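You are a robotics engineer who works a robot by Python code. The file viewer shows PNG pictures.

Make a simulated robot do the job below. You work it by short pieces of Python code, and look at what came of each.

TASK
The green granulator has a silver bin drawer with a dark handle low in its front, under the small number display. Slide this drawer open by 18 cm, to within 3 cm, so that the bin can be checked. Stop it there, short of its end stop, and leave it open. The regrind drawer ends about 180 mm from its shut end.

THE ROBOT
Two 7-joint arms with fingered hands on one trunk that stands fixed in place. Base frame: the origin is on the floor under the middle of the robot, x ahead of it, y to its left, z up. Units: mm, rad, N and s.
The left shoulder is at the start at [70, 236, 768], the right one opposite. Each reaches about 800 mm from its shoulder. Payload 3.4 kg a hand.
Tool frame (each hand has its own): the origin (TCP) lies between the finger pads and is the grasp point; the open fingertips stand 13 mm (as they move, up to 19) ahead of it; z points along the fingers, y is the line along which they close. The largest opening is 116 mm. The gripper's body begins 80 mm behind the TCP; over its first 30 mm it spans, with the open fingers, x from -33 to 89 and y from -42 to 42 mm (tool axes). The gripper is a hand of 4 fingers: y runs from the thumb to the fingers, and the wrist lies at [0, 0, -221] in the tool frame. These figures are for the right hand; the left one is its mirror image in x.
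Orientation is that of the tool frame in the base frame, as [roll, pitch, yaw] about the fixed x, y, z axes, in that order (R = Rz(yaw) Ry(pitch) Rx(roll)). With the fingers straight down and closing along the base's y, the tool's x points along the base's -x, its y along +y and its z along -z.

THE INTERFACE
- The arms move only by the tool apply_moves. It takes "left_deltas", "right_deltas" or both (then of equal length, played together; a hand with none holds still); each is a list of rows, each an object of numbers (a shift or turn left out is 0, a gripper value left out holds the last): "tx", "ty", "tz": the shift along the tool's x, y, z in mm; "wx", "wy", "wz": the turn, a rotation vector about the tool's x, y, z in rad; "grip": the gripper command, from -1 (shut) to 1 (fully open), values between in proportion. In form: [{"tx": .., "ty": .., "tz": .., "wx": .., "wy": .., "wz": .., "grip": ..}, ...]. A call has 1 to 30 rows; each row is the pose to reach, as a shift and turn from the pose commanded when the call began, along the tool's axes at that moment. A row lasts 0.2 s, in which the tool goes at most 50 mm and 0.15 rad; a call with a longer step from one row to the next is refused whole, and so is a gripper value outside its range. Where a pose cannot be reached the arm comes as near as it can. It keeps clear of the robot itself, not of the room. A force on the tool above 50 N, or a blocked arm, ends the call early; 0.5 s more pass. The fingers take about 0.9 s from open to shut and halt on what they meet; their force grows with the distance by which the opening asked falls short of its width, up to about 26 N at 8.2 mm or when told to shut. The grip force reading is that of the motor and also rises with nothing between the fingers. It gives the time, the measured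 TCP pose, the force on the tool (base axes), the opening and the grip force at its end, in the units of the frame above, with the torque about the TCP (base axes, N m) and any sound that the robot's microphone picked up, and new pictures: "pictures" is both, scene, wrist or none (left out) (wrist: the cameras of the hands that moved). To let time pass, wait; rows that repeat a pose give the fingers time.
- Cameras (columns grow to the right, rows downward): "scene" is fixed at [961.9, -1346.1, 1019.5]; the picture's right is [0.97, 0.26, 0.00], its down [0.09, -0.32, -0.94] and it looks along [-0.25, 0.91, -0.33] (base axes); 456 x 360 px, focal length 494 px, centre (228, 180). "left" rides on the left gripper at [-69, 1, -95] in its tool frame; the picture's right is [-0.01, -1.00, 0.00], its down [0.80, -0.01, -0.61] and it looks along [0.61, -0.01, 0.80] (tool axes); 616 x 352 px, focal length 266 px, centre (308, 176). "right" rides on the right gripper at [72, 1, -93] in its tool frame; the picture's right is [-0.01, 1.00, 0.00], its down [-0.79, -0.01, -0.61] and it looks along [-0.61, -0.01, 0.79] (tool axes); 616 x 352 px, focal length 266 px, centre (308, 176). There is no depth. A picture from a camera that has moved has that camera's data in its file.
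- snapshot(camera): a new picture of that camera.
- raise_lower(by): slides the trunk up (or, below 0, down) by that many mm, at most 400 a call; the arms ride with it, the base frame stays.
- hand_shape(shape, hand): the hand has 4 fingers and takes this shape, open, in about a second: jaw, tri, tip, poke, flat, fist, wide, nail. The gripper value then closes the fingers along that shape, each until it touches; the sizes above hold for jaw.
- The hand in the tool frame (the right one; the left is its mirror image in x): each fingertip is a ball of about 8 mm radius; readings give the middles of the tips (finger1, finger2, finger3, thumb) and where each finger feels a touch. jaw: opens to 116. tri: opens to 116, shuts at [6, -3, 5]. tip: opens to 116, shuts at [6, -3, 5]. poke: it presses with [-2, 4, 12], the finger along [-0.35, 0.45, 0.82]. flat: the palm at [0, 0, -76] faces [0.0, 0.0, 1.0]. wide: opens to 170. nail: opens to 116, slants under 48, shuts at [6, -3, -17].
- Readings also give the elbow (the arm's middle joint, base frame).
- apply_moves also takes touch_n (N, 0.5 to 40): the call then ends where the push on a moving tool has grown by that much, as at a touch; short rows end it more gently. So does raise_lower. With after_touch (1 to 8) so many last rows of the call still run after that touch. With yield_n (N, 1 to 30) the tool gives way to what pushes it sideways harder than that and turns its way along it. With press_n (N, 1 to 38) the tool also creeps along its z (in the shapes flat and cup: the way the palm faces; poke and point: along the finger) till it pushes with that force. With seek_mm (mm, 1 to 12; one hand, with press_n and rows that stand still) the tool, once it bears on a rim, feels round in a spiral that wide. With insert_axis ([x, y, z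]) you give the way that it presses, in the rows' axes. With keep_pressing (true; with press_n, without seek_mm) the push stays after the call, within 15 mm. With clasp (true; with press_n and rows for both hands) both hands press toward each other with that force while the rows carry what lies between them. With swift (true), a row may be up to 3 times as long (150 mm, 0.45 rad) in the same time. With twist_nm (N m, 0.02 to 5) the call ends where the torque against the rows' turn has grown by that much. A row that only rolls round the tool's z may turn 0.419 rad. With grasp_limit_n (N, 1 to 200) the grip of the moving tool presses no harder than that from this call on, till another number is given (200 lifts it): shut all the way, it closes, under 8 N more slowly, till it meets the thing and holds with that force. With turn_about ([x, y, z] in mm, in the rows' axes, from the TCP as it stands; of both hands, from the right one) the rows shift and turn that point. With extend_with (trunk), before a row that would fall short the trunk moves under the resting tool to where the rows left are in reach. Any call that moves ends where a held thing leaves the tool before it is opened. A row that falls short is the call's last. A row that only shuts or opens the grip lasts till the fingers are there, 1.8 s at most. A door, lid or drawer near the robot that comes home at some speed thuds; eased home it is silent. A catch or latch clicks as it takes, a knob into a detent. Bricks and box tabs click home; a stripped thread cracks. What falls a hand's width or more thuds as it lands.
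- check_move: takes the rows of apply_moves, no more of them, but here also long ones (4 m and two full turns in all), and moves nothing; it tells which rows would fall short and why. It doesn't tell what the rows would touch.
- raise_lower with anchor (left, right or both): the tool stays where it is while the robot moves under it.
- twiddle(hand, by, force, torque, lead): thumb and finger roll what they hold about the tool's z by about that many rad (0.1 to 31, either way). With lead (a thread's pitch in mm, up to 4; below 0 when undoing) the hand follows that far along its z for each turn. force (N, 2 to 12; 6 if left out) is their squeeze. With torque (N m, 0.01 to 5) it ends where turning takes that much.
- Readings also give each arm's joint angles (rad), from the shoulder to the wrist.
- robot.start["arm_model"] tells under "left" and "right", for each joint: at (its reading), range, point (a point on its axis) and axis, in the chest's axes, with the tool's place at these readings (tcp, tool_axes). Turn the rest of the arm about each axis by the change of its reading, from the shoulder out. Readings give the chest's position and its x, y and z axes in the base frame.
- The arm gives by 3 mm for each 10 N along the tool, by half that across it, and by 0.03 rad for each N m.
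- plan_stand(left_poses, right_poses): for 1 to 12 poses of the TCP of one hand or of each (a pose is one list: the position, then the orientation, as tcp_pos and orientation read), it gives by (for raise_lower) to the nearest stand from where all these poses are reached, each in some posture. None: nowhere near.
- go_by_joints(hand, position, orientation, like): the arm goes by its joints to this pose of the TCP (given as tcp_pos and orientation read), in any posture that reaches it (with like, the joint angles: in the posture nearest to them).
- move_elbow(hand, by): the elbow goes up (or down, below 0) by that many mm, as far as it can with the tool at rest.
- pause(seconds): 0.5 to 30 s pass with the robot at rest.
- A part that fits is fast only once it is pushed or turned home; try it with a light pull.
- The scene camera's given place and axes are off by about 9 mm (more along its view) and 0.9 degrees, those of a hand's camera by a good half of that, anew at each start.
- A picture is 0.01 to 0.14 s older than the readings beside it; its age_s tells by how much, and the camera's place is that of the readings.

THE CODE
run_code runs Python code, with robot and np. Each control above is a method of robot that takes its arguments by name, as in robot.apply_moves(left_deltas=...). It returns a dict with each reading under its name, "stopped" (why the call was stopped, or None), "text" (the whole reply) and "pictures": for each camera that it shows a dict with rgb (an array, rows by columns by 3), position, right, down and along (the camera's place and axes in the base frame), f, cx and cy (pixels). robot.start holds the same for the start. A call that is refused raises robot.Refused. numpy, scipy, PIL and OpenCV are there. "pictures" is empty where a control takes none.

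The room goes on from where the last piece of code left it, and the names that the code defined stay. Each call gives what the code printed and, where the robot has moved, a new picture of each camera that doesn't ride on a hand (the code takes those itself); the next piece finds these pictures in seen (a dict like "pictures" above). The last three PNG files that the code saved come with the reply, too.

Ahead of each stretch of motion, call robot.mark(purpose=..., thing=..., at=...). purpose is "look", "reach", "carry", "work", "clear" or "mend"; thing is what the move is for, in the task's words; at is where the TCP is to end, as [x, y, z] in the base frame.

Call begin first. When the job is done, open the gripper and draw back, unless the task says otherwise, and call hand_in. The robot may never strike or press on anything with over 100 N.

Request:
begin()

```text
The code runs in /workdir/runs/start0.
time_s: 0.0
left_tcp_pos: [414.1, 150.9, 638.2]
left_orientation: [-3.141, -0.003, -3.141]
left_ft_force: [0.0, -1.0, 1.1]
left_ft_torque: [0.01, 0.01, 0.0]
left_gripper_width: 116.1
left_gripper_force: 0.0
left_shape: jaw
left_fingertips: [[-19.3, 66.0, 4.8], [19.4, 65.6, 4.3], [19.2, -66.2, 5.2], [-18.4, -65.9, 5.2]]
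left_joint angles: [1.333, 0.723, -1.007, 1.988, 1.564, -2.011, 2.782]
left_elbow: [287.1, 397.2, 729.1]
right_tcp_pos: [468.6, -230.1, 556.7]
right_orientation: [3.141, -0.003, -3.14]
right_ft_force: [0.0, -0.4, 0.4]
right_ft_torque: [-0.05, 0.0, 0.0]
right_gripper_width: 116.0
right_gripper_force: 0.0
right_shape: jaw
right_fingertips: [[19.0, 65.7, 5.0], [-18.8, 66.9, 5.0], [-19.0, -65.4, 5.6], [19.0, -66.6, 4.7]]
right_joint angles: [0.93, 0.759, -0.728, 1.834, 1.192, -2.011, -0.777]
right_elbow: [252.9, -412.6, 662.3]
trunk travel left (down, up): [-275.0, 665.0]
chest position: [2.6, -0.1, 767.7]
chest axes: [[1.0, 0.0004, -0.0028], [-0.0004, 1.0, 0.0002], [0.0028, -0.0002, 1.0]]
at 0 s; pictures: scene
```

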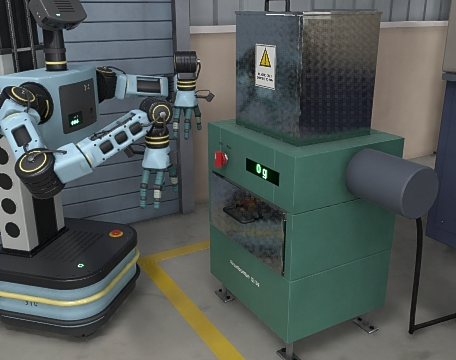

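```python
from PIL import Image
import json
S={}
for c in ['scene','left','right']:
    r=robot.snapshot(camera=c)
    p=r['pictures'][c]; S[c]=p
    print(c,{k:v for k,v in p.items() if k!='rgb'})
    im=Image.fromarray(p['rgb'])
    k=3 if c=='scene' else 2
    im.resize((im.width*k,im.height*k),Image.LANCZOS).save(c+'.png')
print(robot.start.keys())
print(robot.start['arm_model'])
```

```text
scene {'position': array([  961.9, -1346.1,  1019.5]), 'right': array([0.9653, 0.2612, 0.    ]), 'down': array([ 0.0861, -0.3182, -0.9441]), 'along': array([-0.2466,  0.9113, -0.3296]), 'f': 494.5, 'cx': 228.0, 'cy': 180.0, 'age_s': 0.037}
left {'position': array([482.7, 151.5, 733. ]), 'right': array([ 9.4e-03, -1.0e+00, -7.0e-04]), 'down': array([-0.7941, -0.0079,  0.6077]), 'along': array([-0.6076, -0.0052, -0.7942]), 'f': 265.7, 'cx': 308.0, 'cy': 176.0, 'age_s': 0.03}
right {'position': array([ 398.8, -227.6,  649.7]), 'right': array([7.7e-03, 1.0e+00, 9.0e-04]), 'down': array([ 0.7957, -0.0066,  0.6058]), 'along': array([ 0.6057, -0.0039, -0.7957]), 'f': 265.7, 'cx': 308.0, 'cy': 176.0, 'age_s': 0.047}
dict_keys(['stopped', 'text', 'time_s', 'left_tcp_pos', 'left_orientation', 'left_ft_force', 'left_ft_torque', 'left_gripper_width', 'left_gripper_force', 'left_shape', 'left_fingertips', 'left_joint angles', 'left_elbow', 'right_tcp_pos', 'right_orientation', 'right_ft_force', 'right_ft_torque', 'right_gripper_width', 'right_gripper_force', 'right_shape', 'right_fingertips', 'right_joint angles', 'right_elbow', 'trunk travel left (down, up)', 'chest position', 'chest axes', 'pictures', 'arm_model'])
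{'left': {'at': [1.33308, 0.72326, -1.00618, 1.98741, 1.56416, -2.01097, 2.78258], 'range': [[-1.15192, 2.96706], [-0.40143, 2.56563], [-2.56563, 2.56563], [0.03491, 2.51327], [-2.86234, 2.86234], [-2.00713, 2.00713], [-3.00197, 3.00197]], 'point': [[67.8, 169.3, 0.2], [67.8, 236.2, 0.2], [127.7, 290.5, -14.1], [286.4, 399.1, -36.3], [344.0, 326.9, 5.1], [409.2, 152.1, 93.4], [409.5, 152.1, 38.4]], 'axis': [[0.0, -1.0, 0.0002], [0.2328, 0.0002, 0.9725], [-0.729, -0.6618, 0.1747], [0.1477, -0.4013, -0.904], [-0.3162, 0.8468, -0.4276], [-0.9361, -0.3517, -0.0042], [-0.0046, 0.0002, 1.0]], 'slides': [False, False, False, False, False, False, False], 'tcp': [410.3, 152.1, -128.0], 'tool_axes': [[-1.0, -0.0004, -0.0046], [-0.0004, 1.0, -0.0002], [0.0046, -0.0002, -1.0]]}, 'right': {'at': [0.93044, 0.75957, -0.72728, 1.83504, 1.19171, -2.01114, -0.77737], 'range': [[-1.15192, 2.96706], [-0.40143, 2.56563], [-2.56563, 2.56563], [0.03491, 2.51327], [-2.86234, 2.86234], [-2.00713, 2.00713], [-3.00197, 3.00197]], 'point': [[67.8, -169.0, 0.3], [67.8, -235.9, 0.3], [115.7, -292.4, -35.1], [250.5, -410.5, -108.3], [334.1, -363.3, -76.1], [464.6, -230.1, 12.4], [464.8, -230.1, -42.6]], 'axis': [[0.0, -1.0, 0.0002], [-0.5953, -0.0002, -0.8035], [0.5826, -0.6887, -0.4315], [-0.0176, -0.5415, 0.8405], [0.6322, 0.6452, 0.4289], [0.7131, -0.701, 0.0036], [0.0046, -0.0004, -1.0]], 'slides': [False, False, False, False, False, False, False], 'tcp': [465.6, -230.2, -209.0], 'tool_axes': [[-1.0, -0.0005, -0.0046], [-0.0005, 1.0, -0.0004], [0.0046, -0.0004, -1.0]]}}
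at 0 s; pictures: scene.png, left.png, right.png
```

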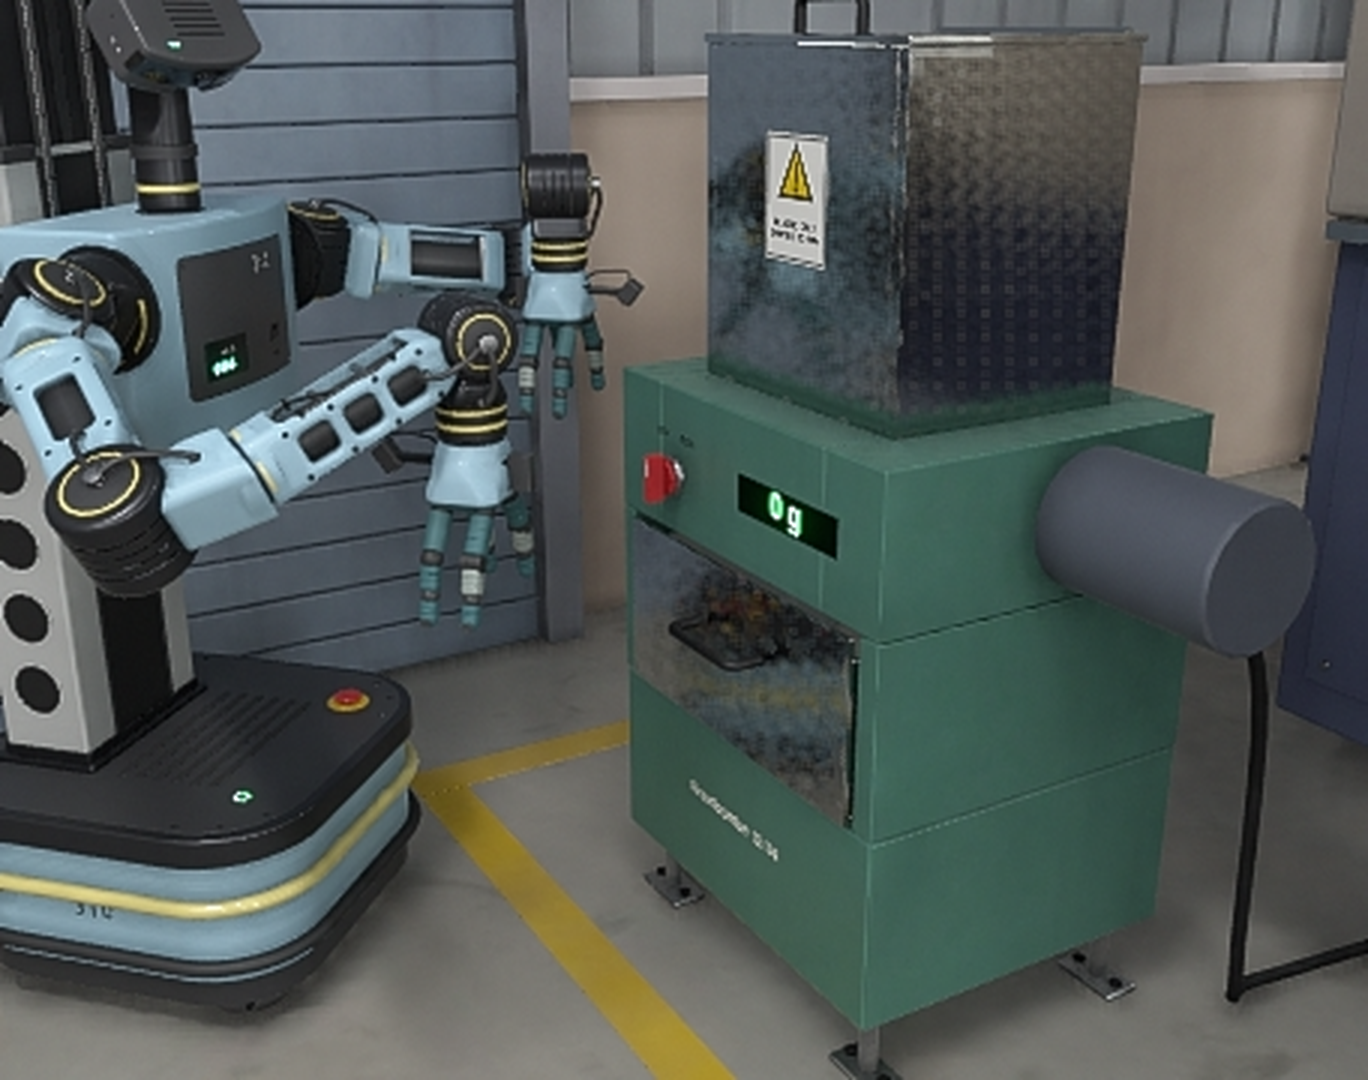

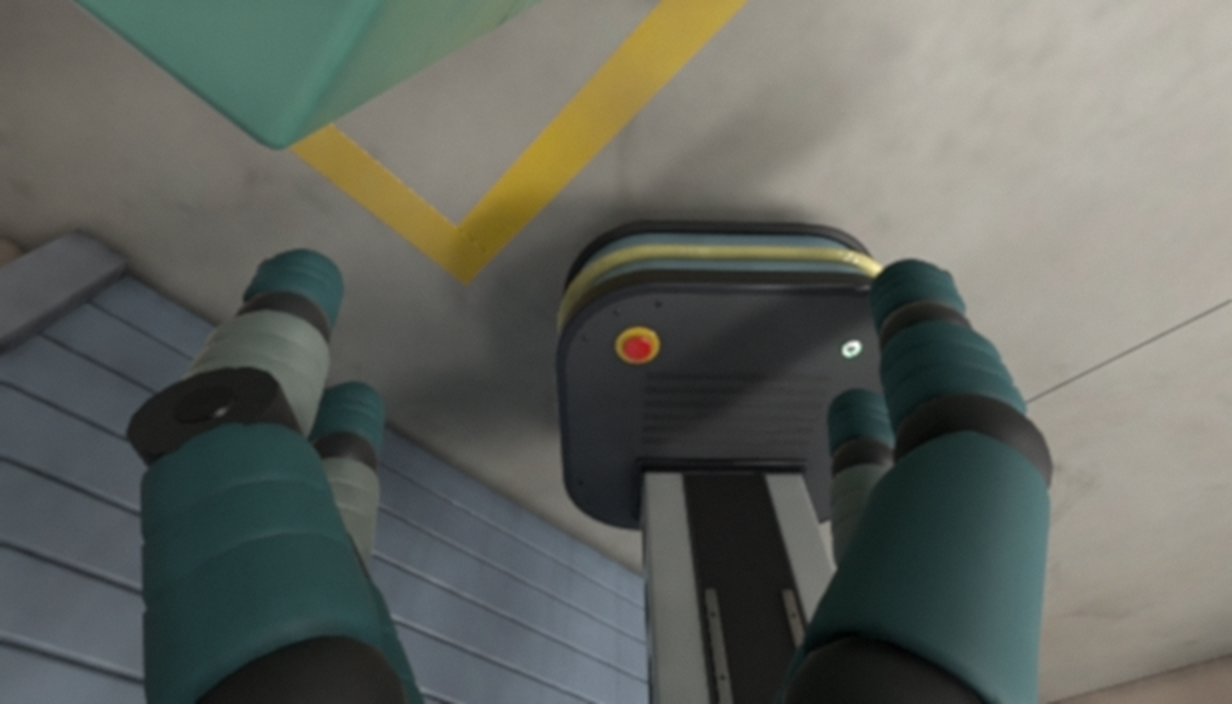

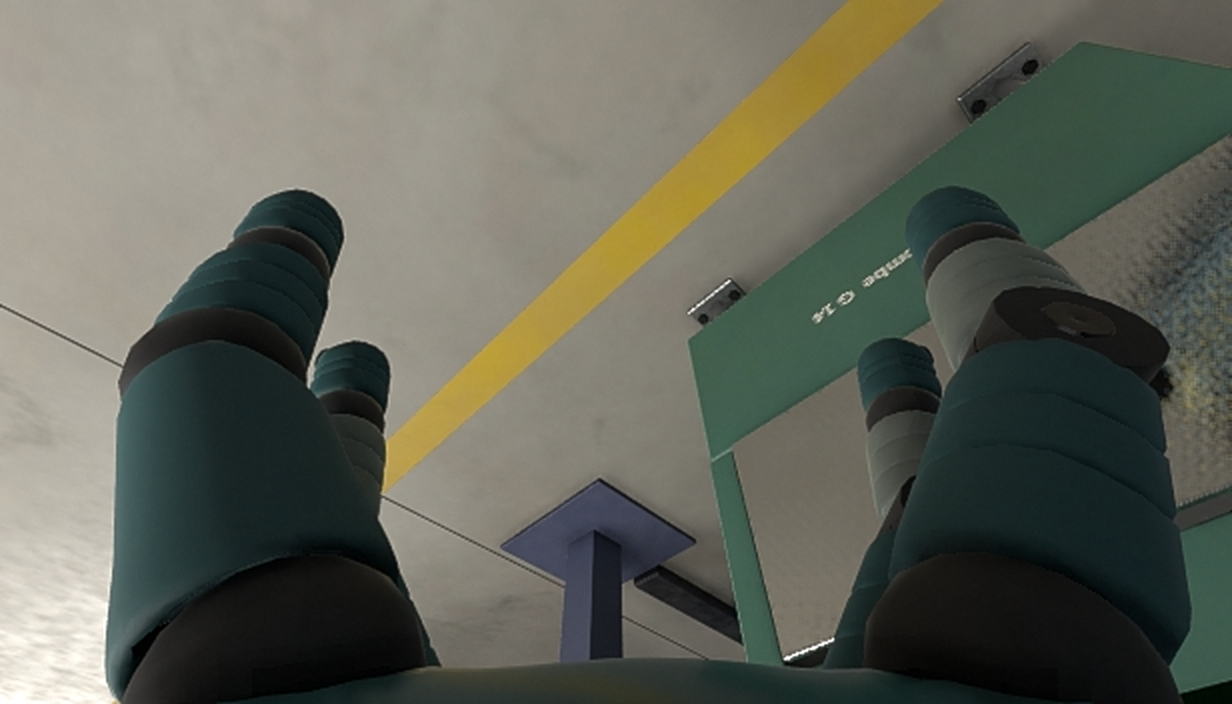

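```python
def ray(p,u,v):
    d=p['along']+p['right']*(u-p['cx'])/p['f']+p['down']*(v-p['cy'])/p['f']
    return np.array(p['position'],float),d/np.linalg.norm(d)
def tri(*rs):
    A=np.zeros((3,3));b=np.zeros(3)
    for o,d in rs:
        M=np.eye(3)-np.outer(d,d);A+=M;b+=M@o
    X=np.linalg.solve(A,b)
    return X,[np.linalg.norm(np.cross(X-o,d)) for o,d in rs]
def proj(p,X):
    d=np.array(X,float)-p['position']
    z=d@p['along']
    return np.array([p['cx']+p['f']*(d@p['right'])/z,p['cy']+p['f']*(d@p['down'])/z])
def atz(r,z):
    o,d=r;return o+d*(z-o[2])/d[2]
np.set_printoptions(precision=1,suppress=True)
sc=S['scene'];R_=S['right'];L_=S['left']
pairs={'botL':((632,818),(1081,42)),'botR':((864,1030),(690,340)),'seamR':((869,846),(711,459)),'drawerBR':((848,826),(734,452))}
for k,(a,b) in pairs.items():
    print(k,tri(ray(sc,a[0]/3,a[1]/3),ray(R_,b[0]/2,b[1]/2)))
print('botL left',tri(ray(sc,632/3,818/3),ray(L_,278/2,148/2)), tri(ray(R_,1081/2,21),ray(L_,278/2,148/2)))
print('tape',atz(ray(sc,415/3,778/3),0),atz(ray(L_,468/2,284/2),0))
im=Image.fromarray(sc['rgb']).crop((200,140,310,290)).resize((880,1200),Image.BICUBIC)
a=np.array(im).astype(float);a=255*(a/255)**0.7
Image.fromarray(a.astype('uint8')).save('z.png')
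```

```text
botL (array([473.5, 204.4,  85.5]), [np.float64(2.3497730998292097), np.float64(2.349773099829334)])
botR (array([ 812.8, -131. ,   85.9]), [np.float64(3.590310154612025), np.float64(3.5903101546123444)])
seamR (array([ 810.3, -133.3,  292.2]), [np.float64(3.2240200243927064), np.float64(3.2240200243927246)])
drawerBR (array([ 788.2, -115.4,  301.3]), [np.float64(1.7928494306248728), np.float64(1.7928494306246638)])
botL left (array([ 244.5,  760.6, -244.8]), [np.float64(54.91991678028963), np.float64(54.91991678028956)]) (array([415.9, 249.8, 279. ]), [np.float64(160.84702657616862), np.float64(160.84702657616876)])
tape [ 97.6 376.6  -0. ] [ 55.1 382.2   0. ]
at 0 s; pictures: z.png
```

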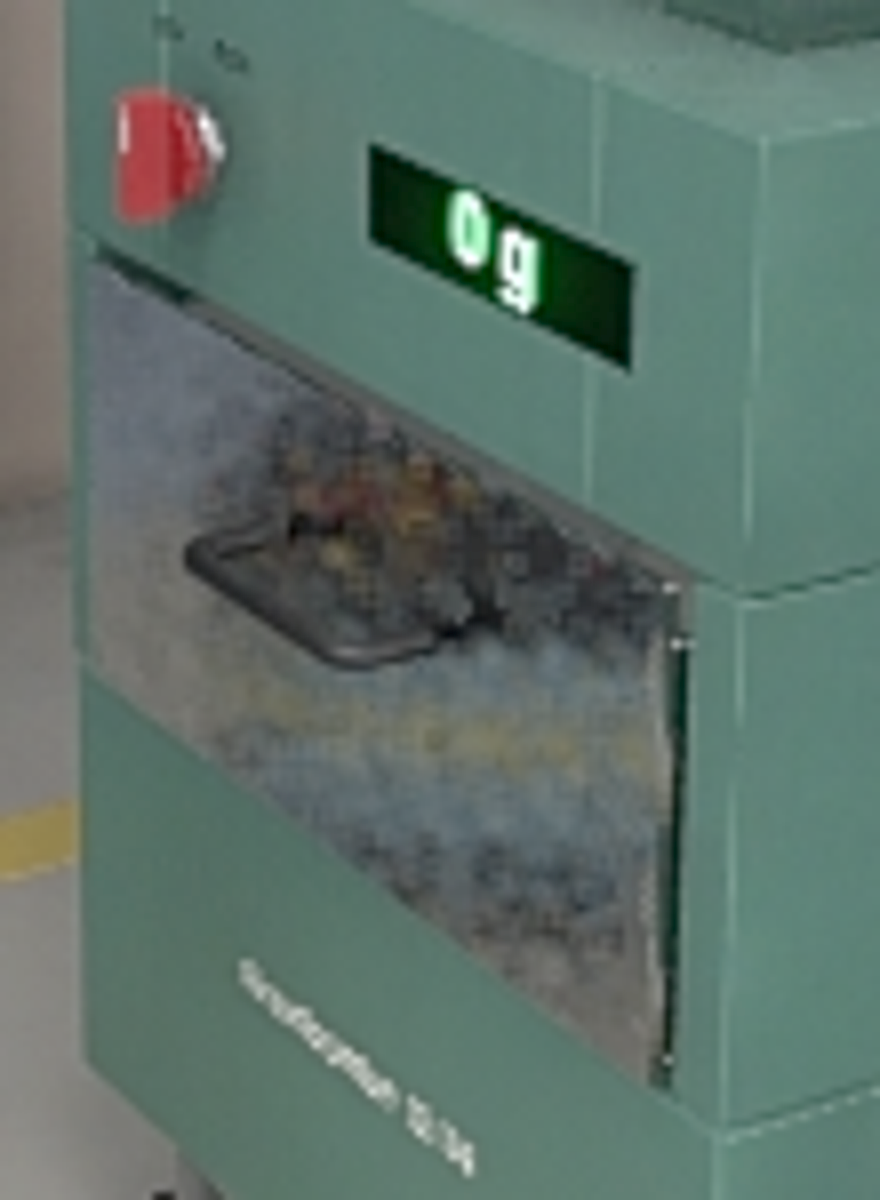

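```python
A=np.array([473.5,204.4,85.5]);B=np.array([812.8,-131,85.9])
t=(B-A);t[2]=0;t/=np.linalg.norm(t); n=np.array([t[1],-t[0],0]); print(t,n,np.degrees(np.arctan2(t[1],t[0])))
C=(A+B)/2;C[2]=0
def onplane(r,off):
    o,d=r; s=((C+n*off-o)@n)/(d@n); return o+s*d
def loc(X): return np.array([(X-C)@t,(X-C)@n,X[2]])
zr=lambda u,v: ray(sc,200+u/8,140+v/8)
for nm,(u,v) in dict(attL=(305,525),attR=(485,618),dTL=(92,262),dTR=(668,588),dBL=(88,672),dBR=(655,1085),topR=(765,138),knob=(190,150)).items():
    print(nm,[loc(onplane(zr(u,v),o)) for o in (0,10,20)])
for nm,(u,v) in dict(barL=(192,557),barR=(345,660)).items():
    print(nm,[loc(onplane(zr(u,v),o)) for o in (40,50,60,70,80)])
# other directions
for nm,(u,v) in dict(topL=(625,368),topN=(886,471),topR=(1213,414)).items():
    print(nm,atz(ray(sc,u/3,v/3),680),loc(atz(ray(sc,u/3,v/3),680)))
im=Image.fromarray(R_['rgb']).crop((416,100,616,352)).resize((1000,1260),Image.BICUBIC)
a=np.array(im).astype(float);a=255*(a/255)**0.7
Image.fromarray(a.astype('uint8')).save('z.png')
```

```text
[ 0.7 -0.7  0. ] [-0.7 -0.7  0. ] -44.66881421158462
attL [array([-42.5,  -0. , 425.5]), array([-26.2,  10. , 433.3]), array([ -9.8,  20. , 441.1])]
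attR [array([ 85.4,  -0. , 433.5]), array([100.1,  10. , 441.2]), array([114.8,  20. , 449. ])]
dTL [array([-218.8,   -0. ,  484.7]), array([-200.1,   10. ,  491.7]), array([-181.5,   20. ,  498.8])]
dTR [array([195.9,  -0. , 486.3]), array([209.1,  10. , 493.4]), array([222.4,  20. , 500.4])]
dBL [array([-227.1,   -0. ,  289.6]), array([-208.3,   10. ,  299.2]), array([-189.5,   20. ,  308.8])]
dBR [array([200. ,   0. , 295.1]), array([213.2,  10. , 304.6]), array([226.3,  20. , 314.2])]
topR [array([237.4,  -0. , 657.7]), array([250.1,  10. , 662.4]), array([262.8,  20. , 667.2])]
knob [array([-133.8,   -0. ,  556.9]), array([-116.2,   10. ,  563. ]), array([-98.7,  20. , 569.1])]
barL [array([-62.9,  40. , 412.7]), array([-45.4,  50. , 421.2]), array([-27.9,  60. , 429.6]), array([-10.3,  70. , 438.1]), array([  7.2,  80. , 446.5])]
barR [array([ 52.2,  40. , 412.7]), array([ 68.1,  50. , 421.1]), array([ 84.1,  60. , 429.6]), array([100.,  70., 438.]), array([116. ,  80. , 446.5])]
topL [507.  100.2 680. ] [-141.5   50.6  680. ]
topN [ 820.3 -203.3  680. ] [294.7  46.2 680. ]
topR [1084.8   57.9  680. ] [ 299.2 -325.6  680. ]
at 0 s; pictures: z.png
```

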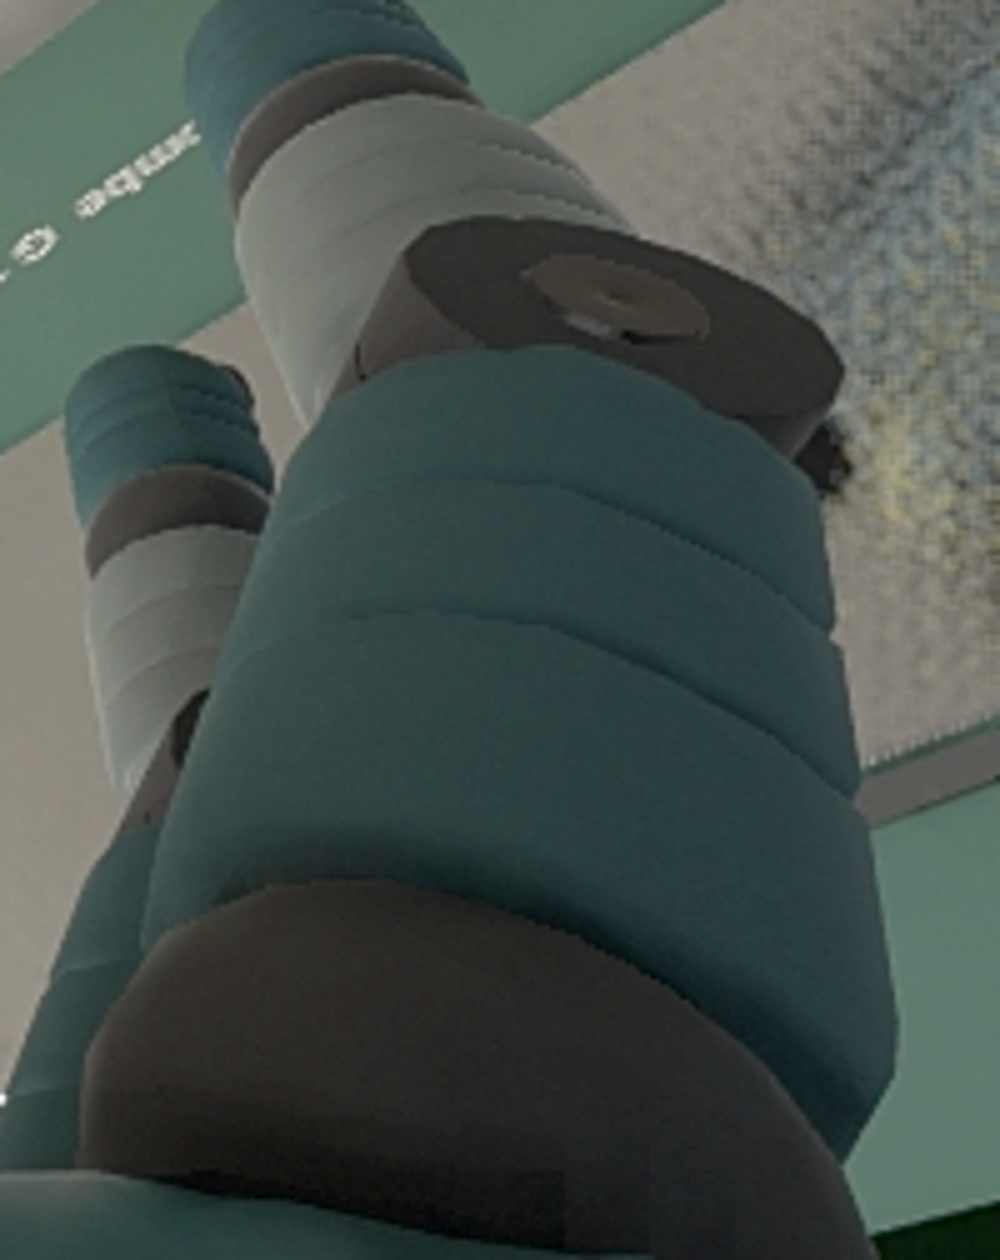

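```python
from scipy.spatial.transform import Rotation as Rot
np.set_printoptions(precision=2,suppress=True)
def pose(r,h='right'):
    return np.array(r[h+'_tcp_pos'],float),Rot.from_euler('xyz',r[h+'_orientation']).as_matrix()
def row(p0,R0,p,R,g=None):
    d=R0.T@(p-p0);w=Rot.from_matrix(R0.T@R).as_rotvec()
    o=dict(tx=float(d[0]),ty=float(d[1]),tz=float(d[2]),wx=float(w[0]),wy=float(w[1]),wz=float(w[2]))
    if g is not None:o['grip']=float(g)
    return o
def Rg(n,a=0):
    up=np.array([0,0,1.])
    z=-n*np.cos(a)-up*np.sin(a); y=-n*np.sin(a)+up*np.cos(a)
    return np.column_stack([np.cross(y,z),y,z])
H=C+45*n+np.array([0,0,416.])
p0,R0=pose(robot.start)
def ease(N):
    s=np.arange(1,N+1)/N
    v=np.minimum(1,np.minimum(np.arange(1,N+1),np.arange(N,0,-1))/4.)
    return np.cumsum(v)/v.sum()
def path(p0,R0,p1,R1,N,g0=None,g1=None):
    w=Rot.from_matrix(R0.T@R1).as_rotvec()
    return [row(p0,R0,p0+(p1-p0)*s,R0@Rot.from_rotvec(w*s).as_matrix(),None if g1 is None else g0+(g1-g0)*s) for s in ease(N)]
for a in (0,0.2):
    R1=Rg(n,a)
    rows=path(p0,R0,H+100*n,R1,17,1,0.1)
    rows+=[row(p0,R0,H+k*n,R1) for k in (50,-10,40,90,140,180,250)]
    print(a,robot.check_move(right_deltas=rows)['text'])
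print(H)
```

```text
0 every row is in reach
right fingertips at the last pose, as now bent (base frame): [[426.0, -156.0, 482.0], [453.0, -183.0, 482.0], [453.0, -183.0, 350.0], [426.0, -156.0, 350.0]]
0.2 every row is in reach
right fingertips at the last pose, as now bent (base frame): [[435.0, -147.0, 480.0], [462.0, -174.0, 480.0], [444.0, -193.0, 351.0], [417.0, -166.0, 351.0]]
[611.51   4.7  416.  ]
at 0 s; pictures: scene
```

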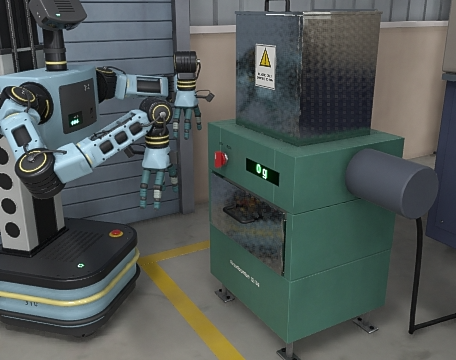

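```python
R1=Rg(n,0)
P=H+80*n
robot.mark(purpose='reach',thing='dark handle of the silver bin drawer',at=[float(x) for x in H])
rows=path(p0,R0,P,R1,16,1,0.1)
r=robot.apply_moves(right_deltas=rows,pictures='both')
print(r['text'])
def save(p,name,k=2,g=0.8,box=None):
    im=Image.fromarray(p['rgb'])
    if box: im=im.crop(box)
    im=im.resize((im.width*k,im.height*k),Image.BICUBIC)
    a=255*(np.array(im)/255.)**g
    Image.fromarray(a.astype('uint8')).save(name)
W1=r['pictures']['right'];S1=r['pictures']['scene']
save(W1,'w.png');save(S1,'s.png',6,0.7,(130,140,310,290))
```

```text
time_s: 4.3
left_tcp_pos: [414.5, 151.0, 638.2]
left_orientation: [-3.141, -0.003, -3.141]
left_ft_force: [0.7, -1.1, -0.3]
left_ft_torque: [0.01, 0.02, 0.02]
left_gripper_width: 116.1
left_gripper_force: 0.0
left_shape: jaw
left_fingertips: [[-19.3, 66.0, 4.8], [19.4, 65.6, 4.3], [19.2, -66.2, 5.2], [-18.4, -65.9, 5.2]]
left_joint angles: [1.335, 0.721, -1.007, 1.983, 1.564, -2.012, 2.78]
left_elbow: [287.4, 399.9, 735.2]
right_tcp_pos: [555.2, -53.3, 415.5]
right_orientation: [1.568, 0.001, 2.359]
right_ft_force: [-0.1, -0.5, -0.5]
right_ft_torque: [0.0, -0.02, 0.0]
right_gripper_width: 63.0
right_gripper_force: 0.0
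right_shape: jaw
right_fingertips: [[18.4, 39.9, 5.2], [-18.5, 39.7, 4.7], [-18.8, -39.8, 5.1], [19.4, -39.1, 4.1]]
right_joint angles: [0.049, 0.152, -0.258, 1.381, 2.014, -0.59, -1.906]
right_elbow: [110.5, -271.6, 495.6]
right joints allow a turn about the tool's z of: [5.411, -1.047]
trunk travel left (down, up): [-275.0, 665.0]
chest position: [2.2, 0.3, 767.2]
chest axes: [[1.0, 0.0, -0.0023], [0.0, 1.0, -0.0003], [0.0023, 0.0003, 1.0]]
at 4 s; pictures: scene, w.png, s.png
```

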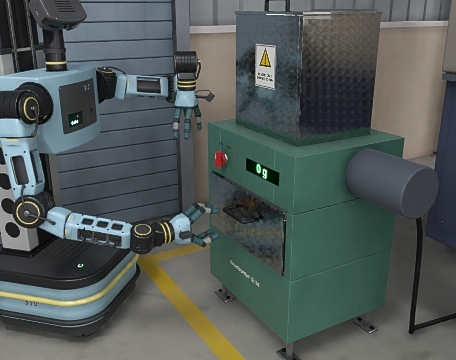

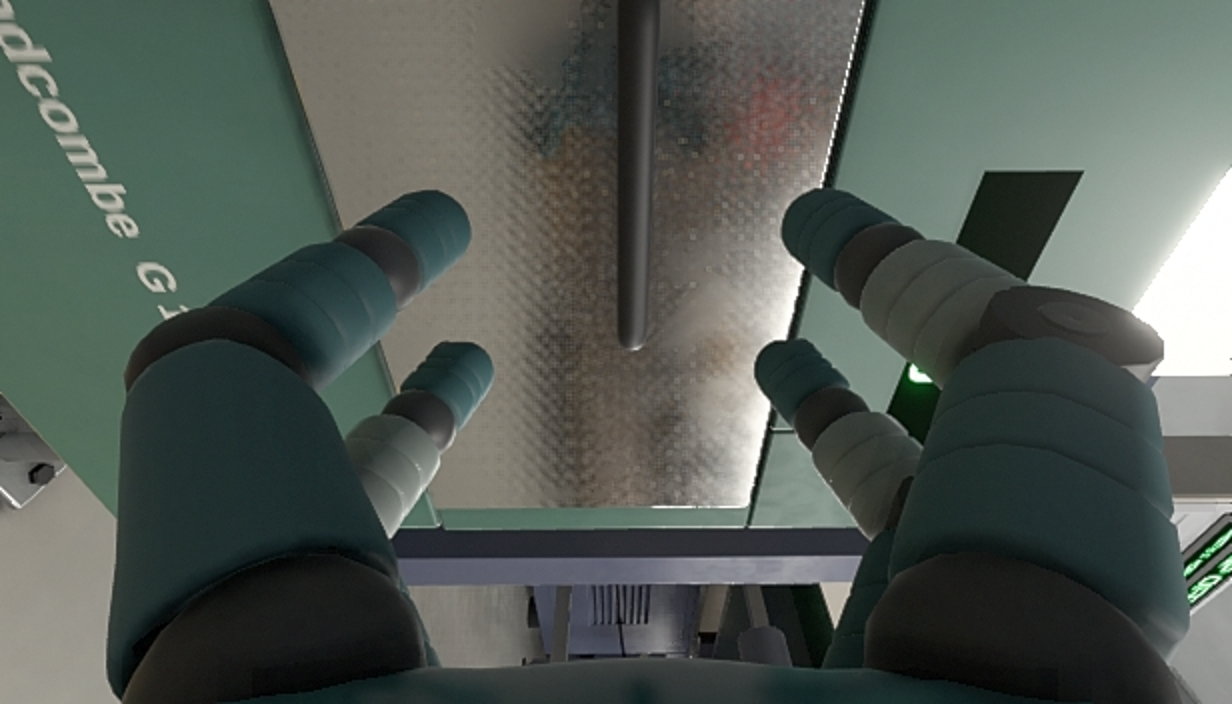

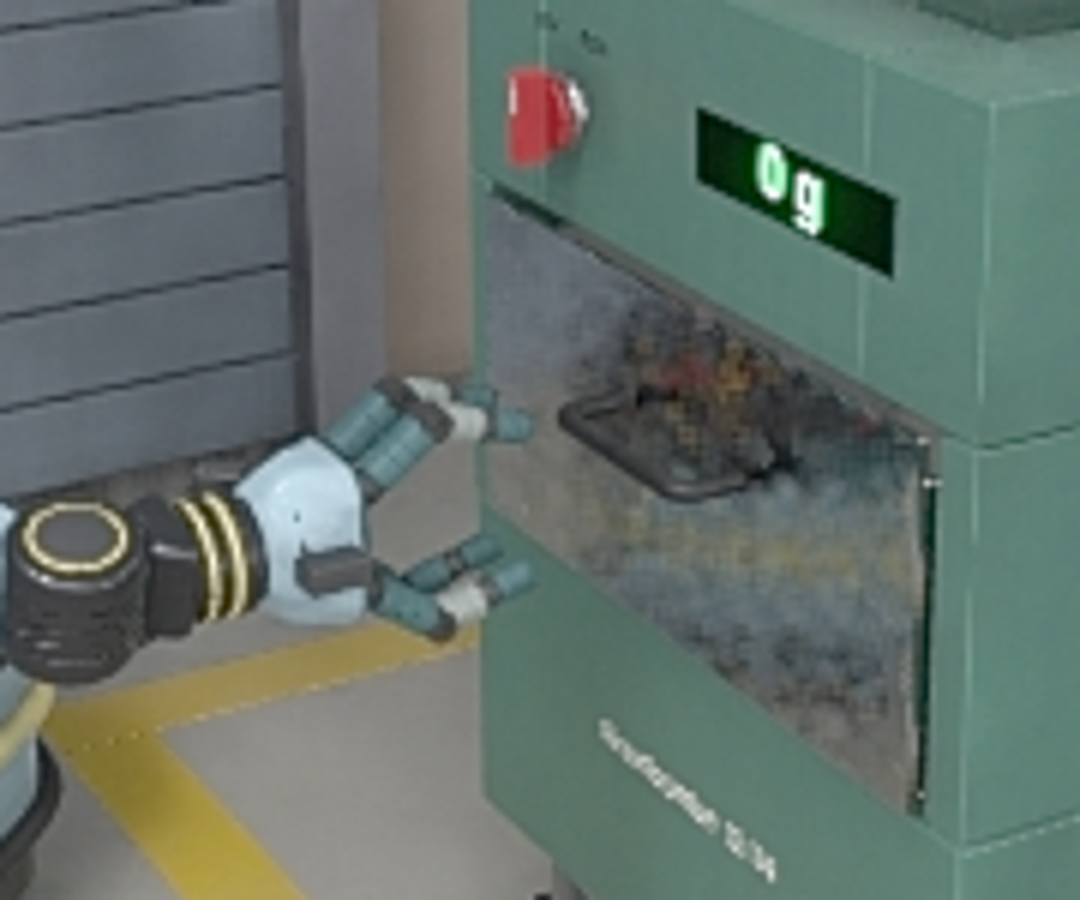

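```python
p1,Rc=pose(r)
tips=[p1+Rc@np.array(x) for x in r['right_fingertips']]
for X in tips:
    print(X,'scene',(proj(S1,X)-[130,140])*6,'wrist',proj(W1,X)*2)
sr=lambda u,v: ray(S1,130+u/6,140+v/6)
wr=lambda u,v: ray(W1,u/2,v/2)
for nm,a,b in [('drawerBR',(912,815),(443,508)),('drawerTR',(922,441),(746,506)),('seamBR',(958,852),(440,527)),('seamTR',(976,447),(750,526)),('barR',(682,492),(631,340)),('dispTL',(699,107),(1083,171)),('dispBL',(698,182),(986,171))]:
    X,e=tri(sr(*a),wr(*b));print(nm,X,loc(X),e)
# bar height from wrist camera for assumed offsets
for o in (40,45,50):
    print(o,[loc(onplane(wr(u,v),o)) for u,v in ((639,5),(635,180),(632,335))])
for z in (416,419,422):
    print(z,[loc(atz(sr(u,v),z)) for u,v in ((568,418),(620,453),(675,490))])
# drawer edges in wrist cam
for o in (5,):
    print([loc(onplane(wr(u,v),o)) for u,v in ((270,0),(340,228),(443,508),(863,0),(823,185),(746,506))])
print(loc(p1),loc(W1['position']))
save(S1,'s.png',12,0.7,(190,185,290,255))
```

```text
[545.71 -36.69 455.4 ] scene [468.41 400.35] wrist [806.46 273.02]
[571.53 -63.06 455.23] scene [502.76 425.71] wrist [774.79 407.55]
[572.23 -62.89 375.73] scene [505.74 573.13] wrist [451.14 409.18]
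[544.44 -36.66 376.39] scene [468.1  544.04] wrist [416.06 274.15]
drawerBR [ 788.31 -118.94  304.28] [212.65   8.64 304.28] [np.float64(0.9690289165252047), np.float64(0.9690289165252605)]
drawerTR [ 785.3  -118.43  495.45] [210.15  10.39 495.45] [np.float64(1.4984093166656118), np.float64(1.4984093166658385)]
seamBR [ 812.22 -134.34  295.97] [240.48   2.78 295.97] [np.float64(0.06465381322346613), np.float64(0.06465381322350558)]
seamTR [ 811.75 -135.61  503.22] [241.04   4.02 503.22] [np.float64(2.061547284735288), np.float64(2.061547284735406)]
barR [655.04 -33.73 419.91] [ 57.97  41.73 419.91] [np.float64(2.686371269718195), np.float64(2.68637126971804)]
dispTL [643.49  31.45 599.34] [  3.93   3.49 599.34] [np.float64(4.000877911300636), np.float64(4.000877911300771)]
dispBL [643.59  31.64 560.65] [  3.87   3.29 560.65] [np.float64(4.2852924985284835), np.float64(4.285292498528427)]
40 [array([-57.61,  40.  , 423.53]), array([ -8.44,  40.  , 423.11]), array([ 55.35,  40.  , 422.78])]
45 [array([-57.99,  45.  , 423.35]), array([-10.22,  45.  , 422.93]), array([ 51.77,  45.  , 422.61])]
50 [array([-58.37,  50.  , 423.16]), array([-11.99,  50.  , 422.76]), array([ 48.18,  50.  , 422.45])]
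416 [array([-54.82,  42.2 , 416.  ]), array([ -1.2 ,  42.26, 416.  ]), array([ 52.32,  42.31, 416.  ])]
419 [array([-48.59,  45.77, 419.  ]), array([  4.77,  45.83, 419.  ]), array([ 58.02,  45.88, 419.  ])]
422 [array([-42.36,  49.33, 422.  ]), array([ 10.73,  49.39, 422.  ]), array([ 63.72,  49.44, 422.  ])]
[array([-57.31,   5.  , 302.42]), array([ 23.5 ,   5.  , 299.47]), array([216.7 ,   5.  , 303.41]), array([-55.76,   5.  , 499.26]), array([  6.67,   5.  , 500.28]), array([216.62,   5.  , 498.82])]
[  0.72 125.84 415.5 ] [-71.01 216.14 416.9 ]
at 4 s; pictures: s.png
```

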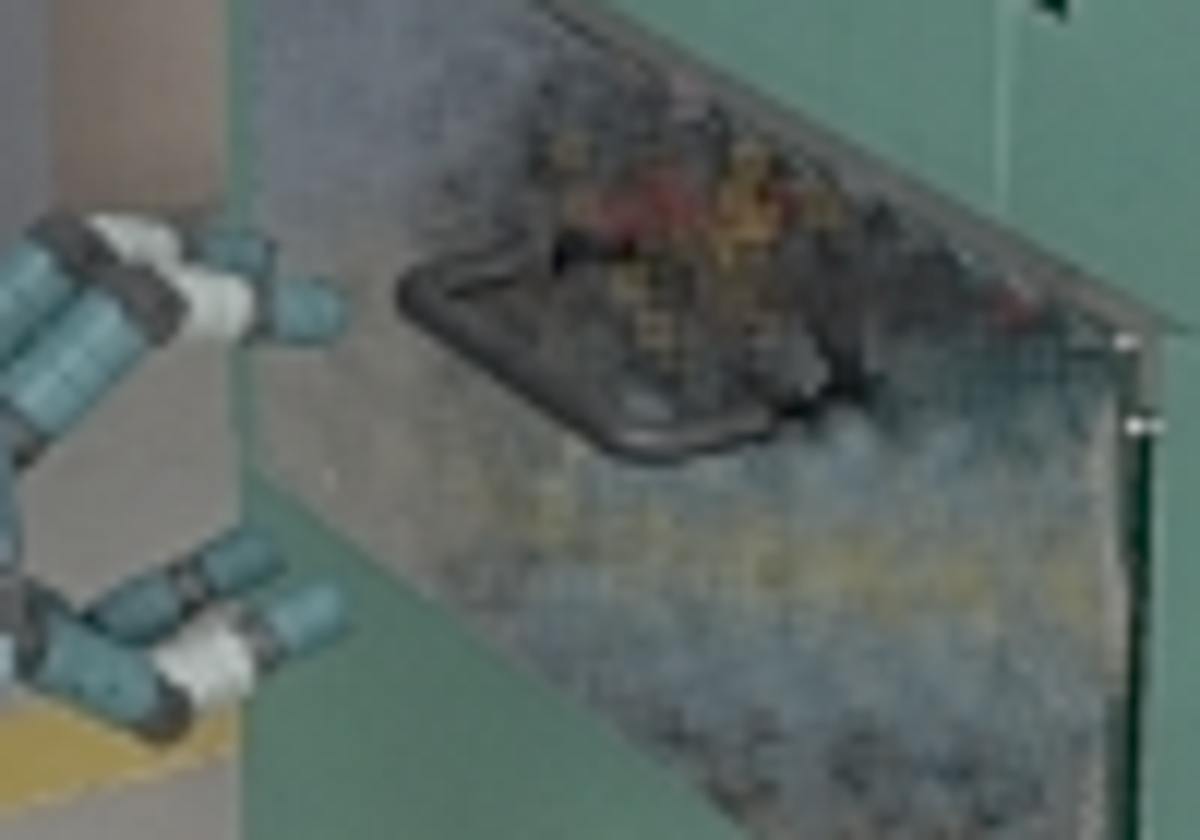

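```python
G=C+41*n+np.array([0,0,420.])
robot.mark(purpose='reach',thing='dark handle of the silver bin drawer',at=[float(x) for x in G])
rows=path(P,R1,G,R1,7,0.1,-0.2)
r=robot.apply_moves(right_deltas=rows,pictures='both')
print(r['text'])
W2=r['pictures']['right'];S2=r['pictures']['scene']
save(W2,'w.png');save(S2,'s.png',10,0.7,(170,175,290,265))
```

```text
time_s: 6.2
left_tcp_pos: [414.5, 151.1, 638.2]
left_orientation: [-3.141, -0.003, -3.141]
left_ft_force: [0.3, -0.4, 0.5]
left_ft_torque: [0.01, 0.02, 0.0]
left_gripper_width: 116.1
left_gripper_force: 0.0
left_shape: jaw
left_fingertips: [[-19.3, 66.0, 4.8], [19.4, 65.6, 4.3], [19.2, -66.2, 5.2], [-18.4, -65.9, 5.2]]
left_joint angles: [1.335, 0.721, -1.005, 1.984, 1.564, -2.012, 2.782]
left_elbow: [287.5, 401.4, 734.3]
right_tcp_pos: [613.9, 7.7, 421.6]
right_orientation: [1.568, 0.001, 2.359]
right_ft_force: [-0.5, -0.7, -0.3]
right_ft_torque: [0.01, -0.02, 0.0]
right_gripper_width: 46.1
right_gripper_force: 0.1
right_shape: jaw
right_fingertips: [[19.0, 30.7, 4.8], [-18.6, 31.0, 5.9], [-19.4, -30.1, 4.7], [18.5, -30.5, 5.1]]
right_joint angles: [0.298, -0.024, -0.272, 1.061, 1.983, -0.574, -1.986]
right_elbow: [176.8, -219.9, 517.4]
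right joints allow a turn about the tool's z of: [5.411, -1.047]
trunk travel left (down, up): [-275.0, 665.0]
chest position: [2.7, 1.5, 769.0]
chest axes: [[1.0, 0.0, -0.0027], [0.0, 1.0, -0.0005], [0.0027, 0.0005, 1.0]]
at 6 s; pictures: scene, w.png, s.png
```

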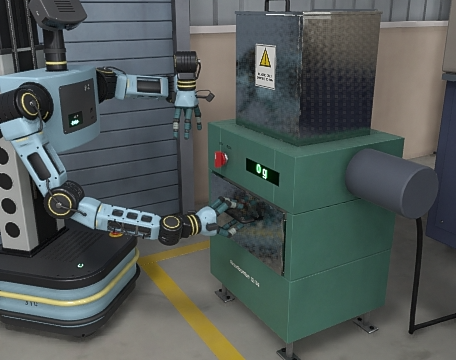

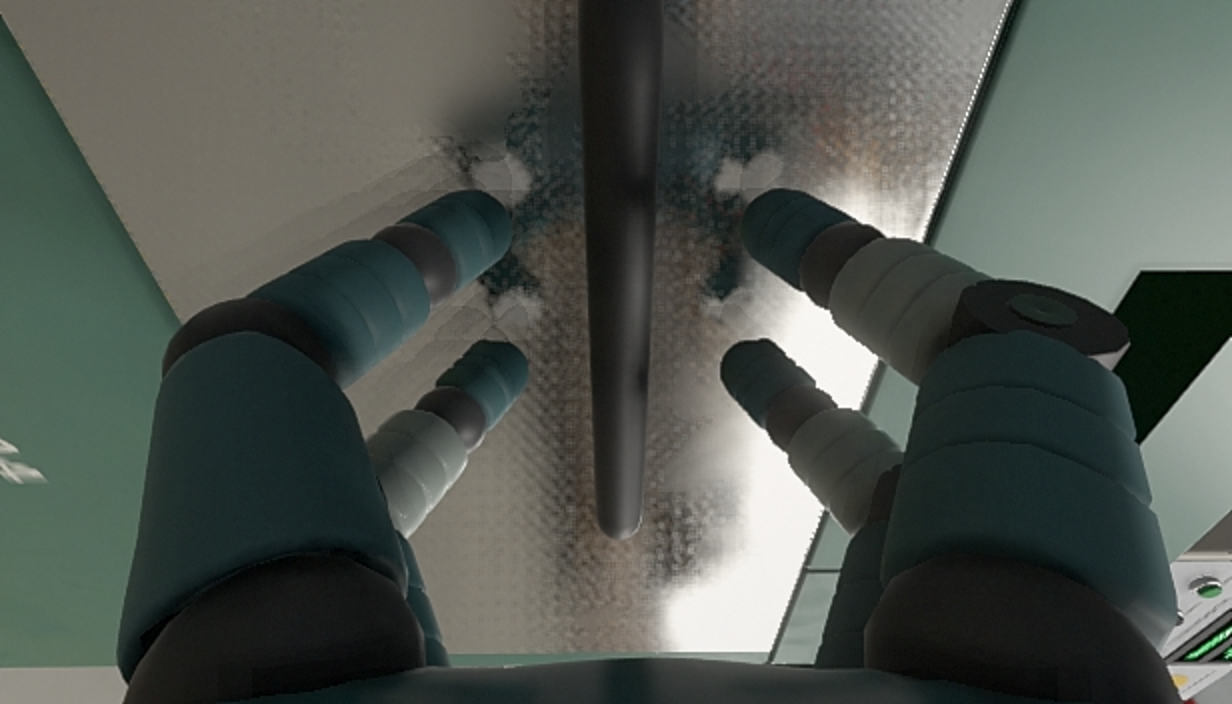

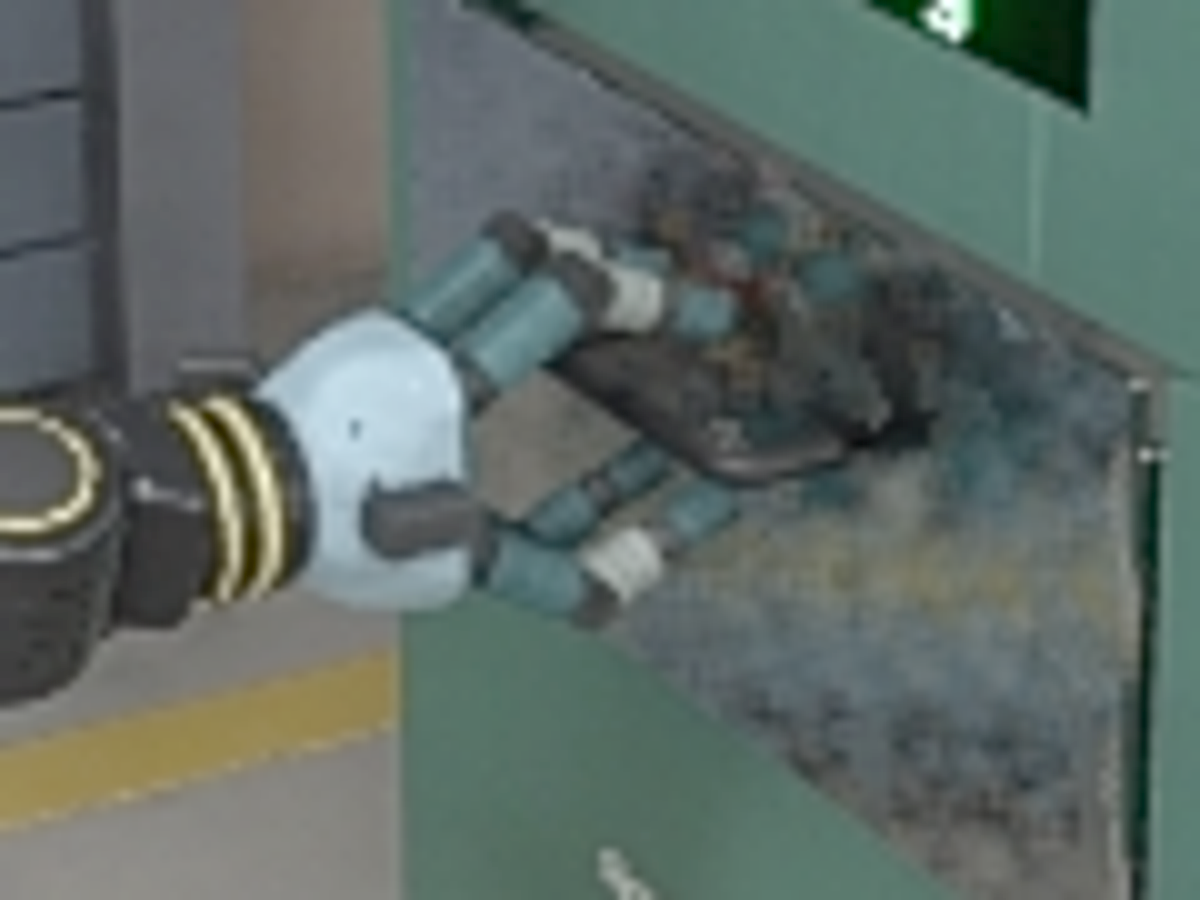

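```python
p2,Rc2=pose(r)
X,e=tri(ray(W1,631/2,350/2),ray(W2,620/2,540/2));print(loc(X),e,Rc2.T@(X-p2))
X,e=tri(ray(W1,750/2,526/2),ray(W2,772/2,664/2));print('seam',loc(X),e)
for W,rows_ in ((W1,(10,50,90,130)),(W2,(10,60,120,180,230))):
    g=W['rgb'].astype(float).mean(2)
    for v in rows_:
        print(v,g[v,284:340].round().astype(int).tolist())
print(loc(p2))
```

```text
[ 54.27  51.57 422.56] [np.float64(0.4780233085696775), np.float64(0.4780233085697421)] [-54.72   0.93 -10.21]
seam [227.93  12.09 501.91] [np.float64(0.2946119506485), np.float64(0.2946119506486499)]
10 [53, 57, 56, 47, 42, 45, 47, 39, 38, 40, 40, 40, 41, 32, 34, 36, 30, 26, 35, 35, 35, 36, 35, 34, 29, 16, 14, 14, 14, 15, 16, 17, 19, 19, 21, 25, 28, 32, 36, 43, 46, 47, 43, 36, 31, 34, 53, 54, 53, 54, 54, 53, 56, 53, 54, 55]
50 [36, 40, 32, 44, 44, 49, 44, 40, 37, 35, 31, 36, 35, 34, 33, 40, 38, 36, 31, 35, 34, 36, 26, 31, 28, 17, 15, 15, 15, 16, 17, 18, 21, 24, 27, 35, 41, 50, 59, 64, 61, 49, 41, 36, 42, 24, 28, 27, 47, 51, 53, 35, 32, 34, 33, 34]
90 [54, 46, 46, 51, 49, 48, 41, 34, 38, 39, 40, 41, 43, 48, 46, 45, 41, 36, 37, 35, 43, 42, 42, 45, 33, 17, 15, 17, 15, 18, 19, 22, 25, 32, 38, 49, 60, 69, 75, 68, 55, 42, 48, 60, 57, 47, 52, 52, 53, 49, 53, 55, 52, 51, 55, 52]
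130 [55, 47, 40, 46, 58, 61, 59, 54, 44, 37, 38, 42, 43, 41, 42, 45, 49, 52, 48, 49, 46, 45, 43, 41, 34, 17, 15, 18, 20, 22, 24, 28, 35, 46, 56, 65, 72, 75, 68, 53, 43, 51, 54, 61, 57, 56, 51, 58, 61, 65, 65, 67, 71, 70, 70, 70]
10 [43, 45, 45, 42, 42, 27, 19, 14, 12, 12, 12, 12, 13, 13, 12, 12, 12, 12, 12, 13, 14, 14, 13, 14, 15, 16, 16, 16, 18, 19, 19, 20, 20, 20, 21, 22, 22, 22, 23, 21, 23, 22, 21, 22, 24, 24, 28, 36, 44, 46, 44, 39, 39, 30, 31, 36]
60 [26, 27, 27, 26, 27, 27, 25, 18, 14, 12, 11, 11, 11, 11, 10, 12, 13, 12, 13, 12, 13, 13, 13, 14, 15, 16, 16, 18, 19, 23, 25, 29, 31, 34, 37, 41, 41, 40, 37, 33, 29, 25, 23, 22, 21, 28, 27, 27, 28, 25, 26, 26, 25, 25, 23, 21]
120 [43, 40, 36, 46, 48, 51, 45, 41, 37, 15, 10, 8, 9, 9, 9, 9, 10, 11, 11, 12, 13, 13, 15, 15, 17, 19, 20, 21, 25, 29, 34, 36, 39, 41, 42, 43, 43, 40, 36, 32, 27, 27, 29, 40, 52, 50, 40, 51, 49, 49, 38, 44, 49, 51, 43, 38]
180 [37, 40, 38, 57, 53, 55, 44, 48, 43, 51, 53, 19, 13, 11, 10, 12, 12, 12, 13, 15, 17, 16, 18, 20, 23, 27, 29, 35, 39, 41, 44, 43, 40, 41, 38, 35, 32, 29, 24, 21, 31, 59, 53, 47, 46, 48, 50, 52, 53, 55, 57, 54, 56, 57, 61, 67]
230 [44, 54, 45, 50, 39, 41, 45, 53, 48, 55, 50, 55, 56, 28, 21, 21, 20, 19, 20, 20, 23, 25, 29, 33, 38, 43, 50, 57, 64, 69, 71, 69, 70, 69, 69, 64, 57, 53, 66, 67, 62, 68, 62, 68, 67, 76, 69, 73, 69, 73, 77, 78, 82, 85, 90, 93]
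[ -0.41  41.19 421.6 ]
at 6 s; pictures: none, as the robot has not moved
```

```python
r=robot.apply_moves(right_deltas=[dict(grip=-1)],pictures='both')
print(r['text'])
W3=r['pictures']['right'];S3=r['pictures']['scene']
save(W3,'w.png');save(S3,'s.png',10,0.7,(170,175,290,265))
```

```text
time_s: 8.6
left_tcp_pos: [414.8, 152.4, 637.7]
left_orientation: [-3.141, -0.003, -3.139]
left_ft_force: [0.2, -0.5, 0.0]
left_mean force: [0.09, 0.1, -0.09]
left_ft_torque: [-0.03, 0.02, -0.02]
left_gripper_width: 116.1
left_gripper_force: 0.0
left_shape: jaw
left_fingertips: [[-19.3, 66.0, 4.8], [19.4, 65.6, 4.3], [19.2, -66.2, 5.2], [-18.4, -65.9, 5.2]]
left_joint angles: [1.335, 0.721, -1.005, 1.984, 1.566, -2.012, 2.782]
left_elbow: [287.5, 401.4, 734.3]
right_tcp_pos: [616.1, 6.1, 421.6]
right_orientation: [1.568, 0.001, 2.359]
right_ft_force: [2.2, 1.1, 0.6]
right_mean force: [0.3, 0.23, -0.23]
right_ft_torque: [0.01, 0.0, -0.01]
right_gripper_width: 0.3
right_gripper_force: 26.1
right_shape: jaw
right_fingertips: [[18.9, 6.0, 3.4], [-19.2, 4.2, 3.7], [-19.0, -4.8, 3.8], [18.9, -3.9, 3.5]]
right_joint angles: [0.3, -0.024, -0.271, 1.058, 1.983, -0.574, -1.988]
right_elbow: [177.6, -220.9, 512.8]
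right joints allow a turn about the tool's z of: [5.411, -1.047]
trunk travel left (down, up): [-275.0, 665.0]
chest position: [3.0, 1.6, 768.9]
chest axes: [[1.0, 0.0001, -0.0031], [-0.0001, 1.0, -0.0006], [0.0031, 0.0006, 1.0]]
at 9 s; pictures: scene, w.png, s.png
```

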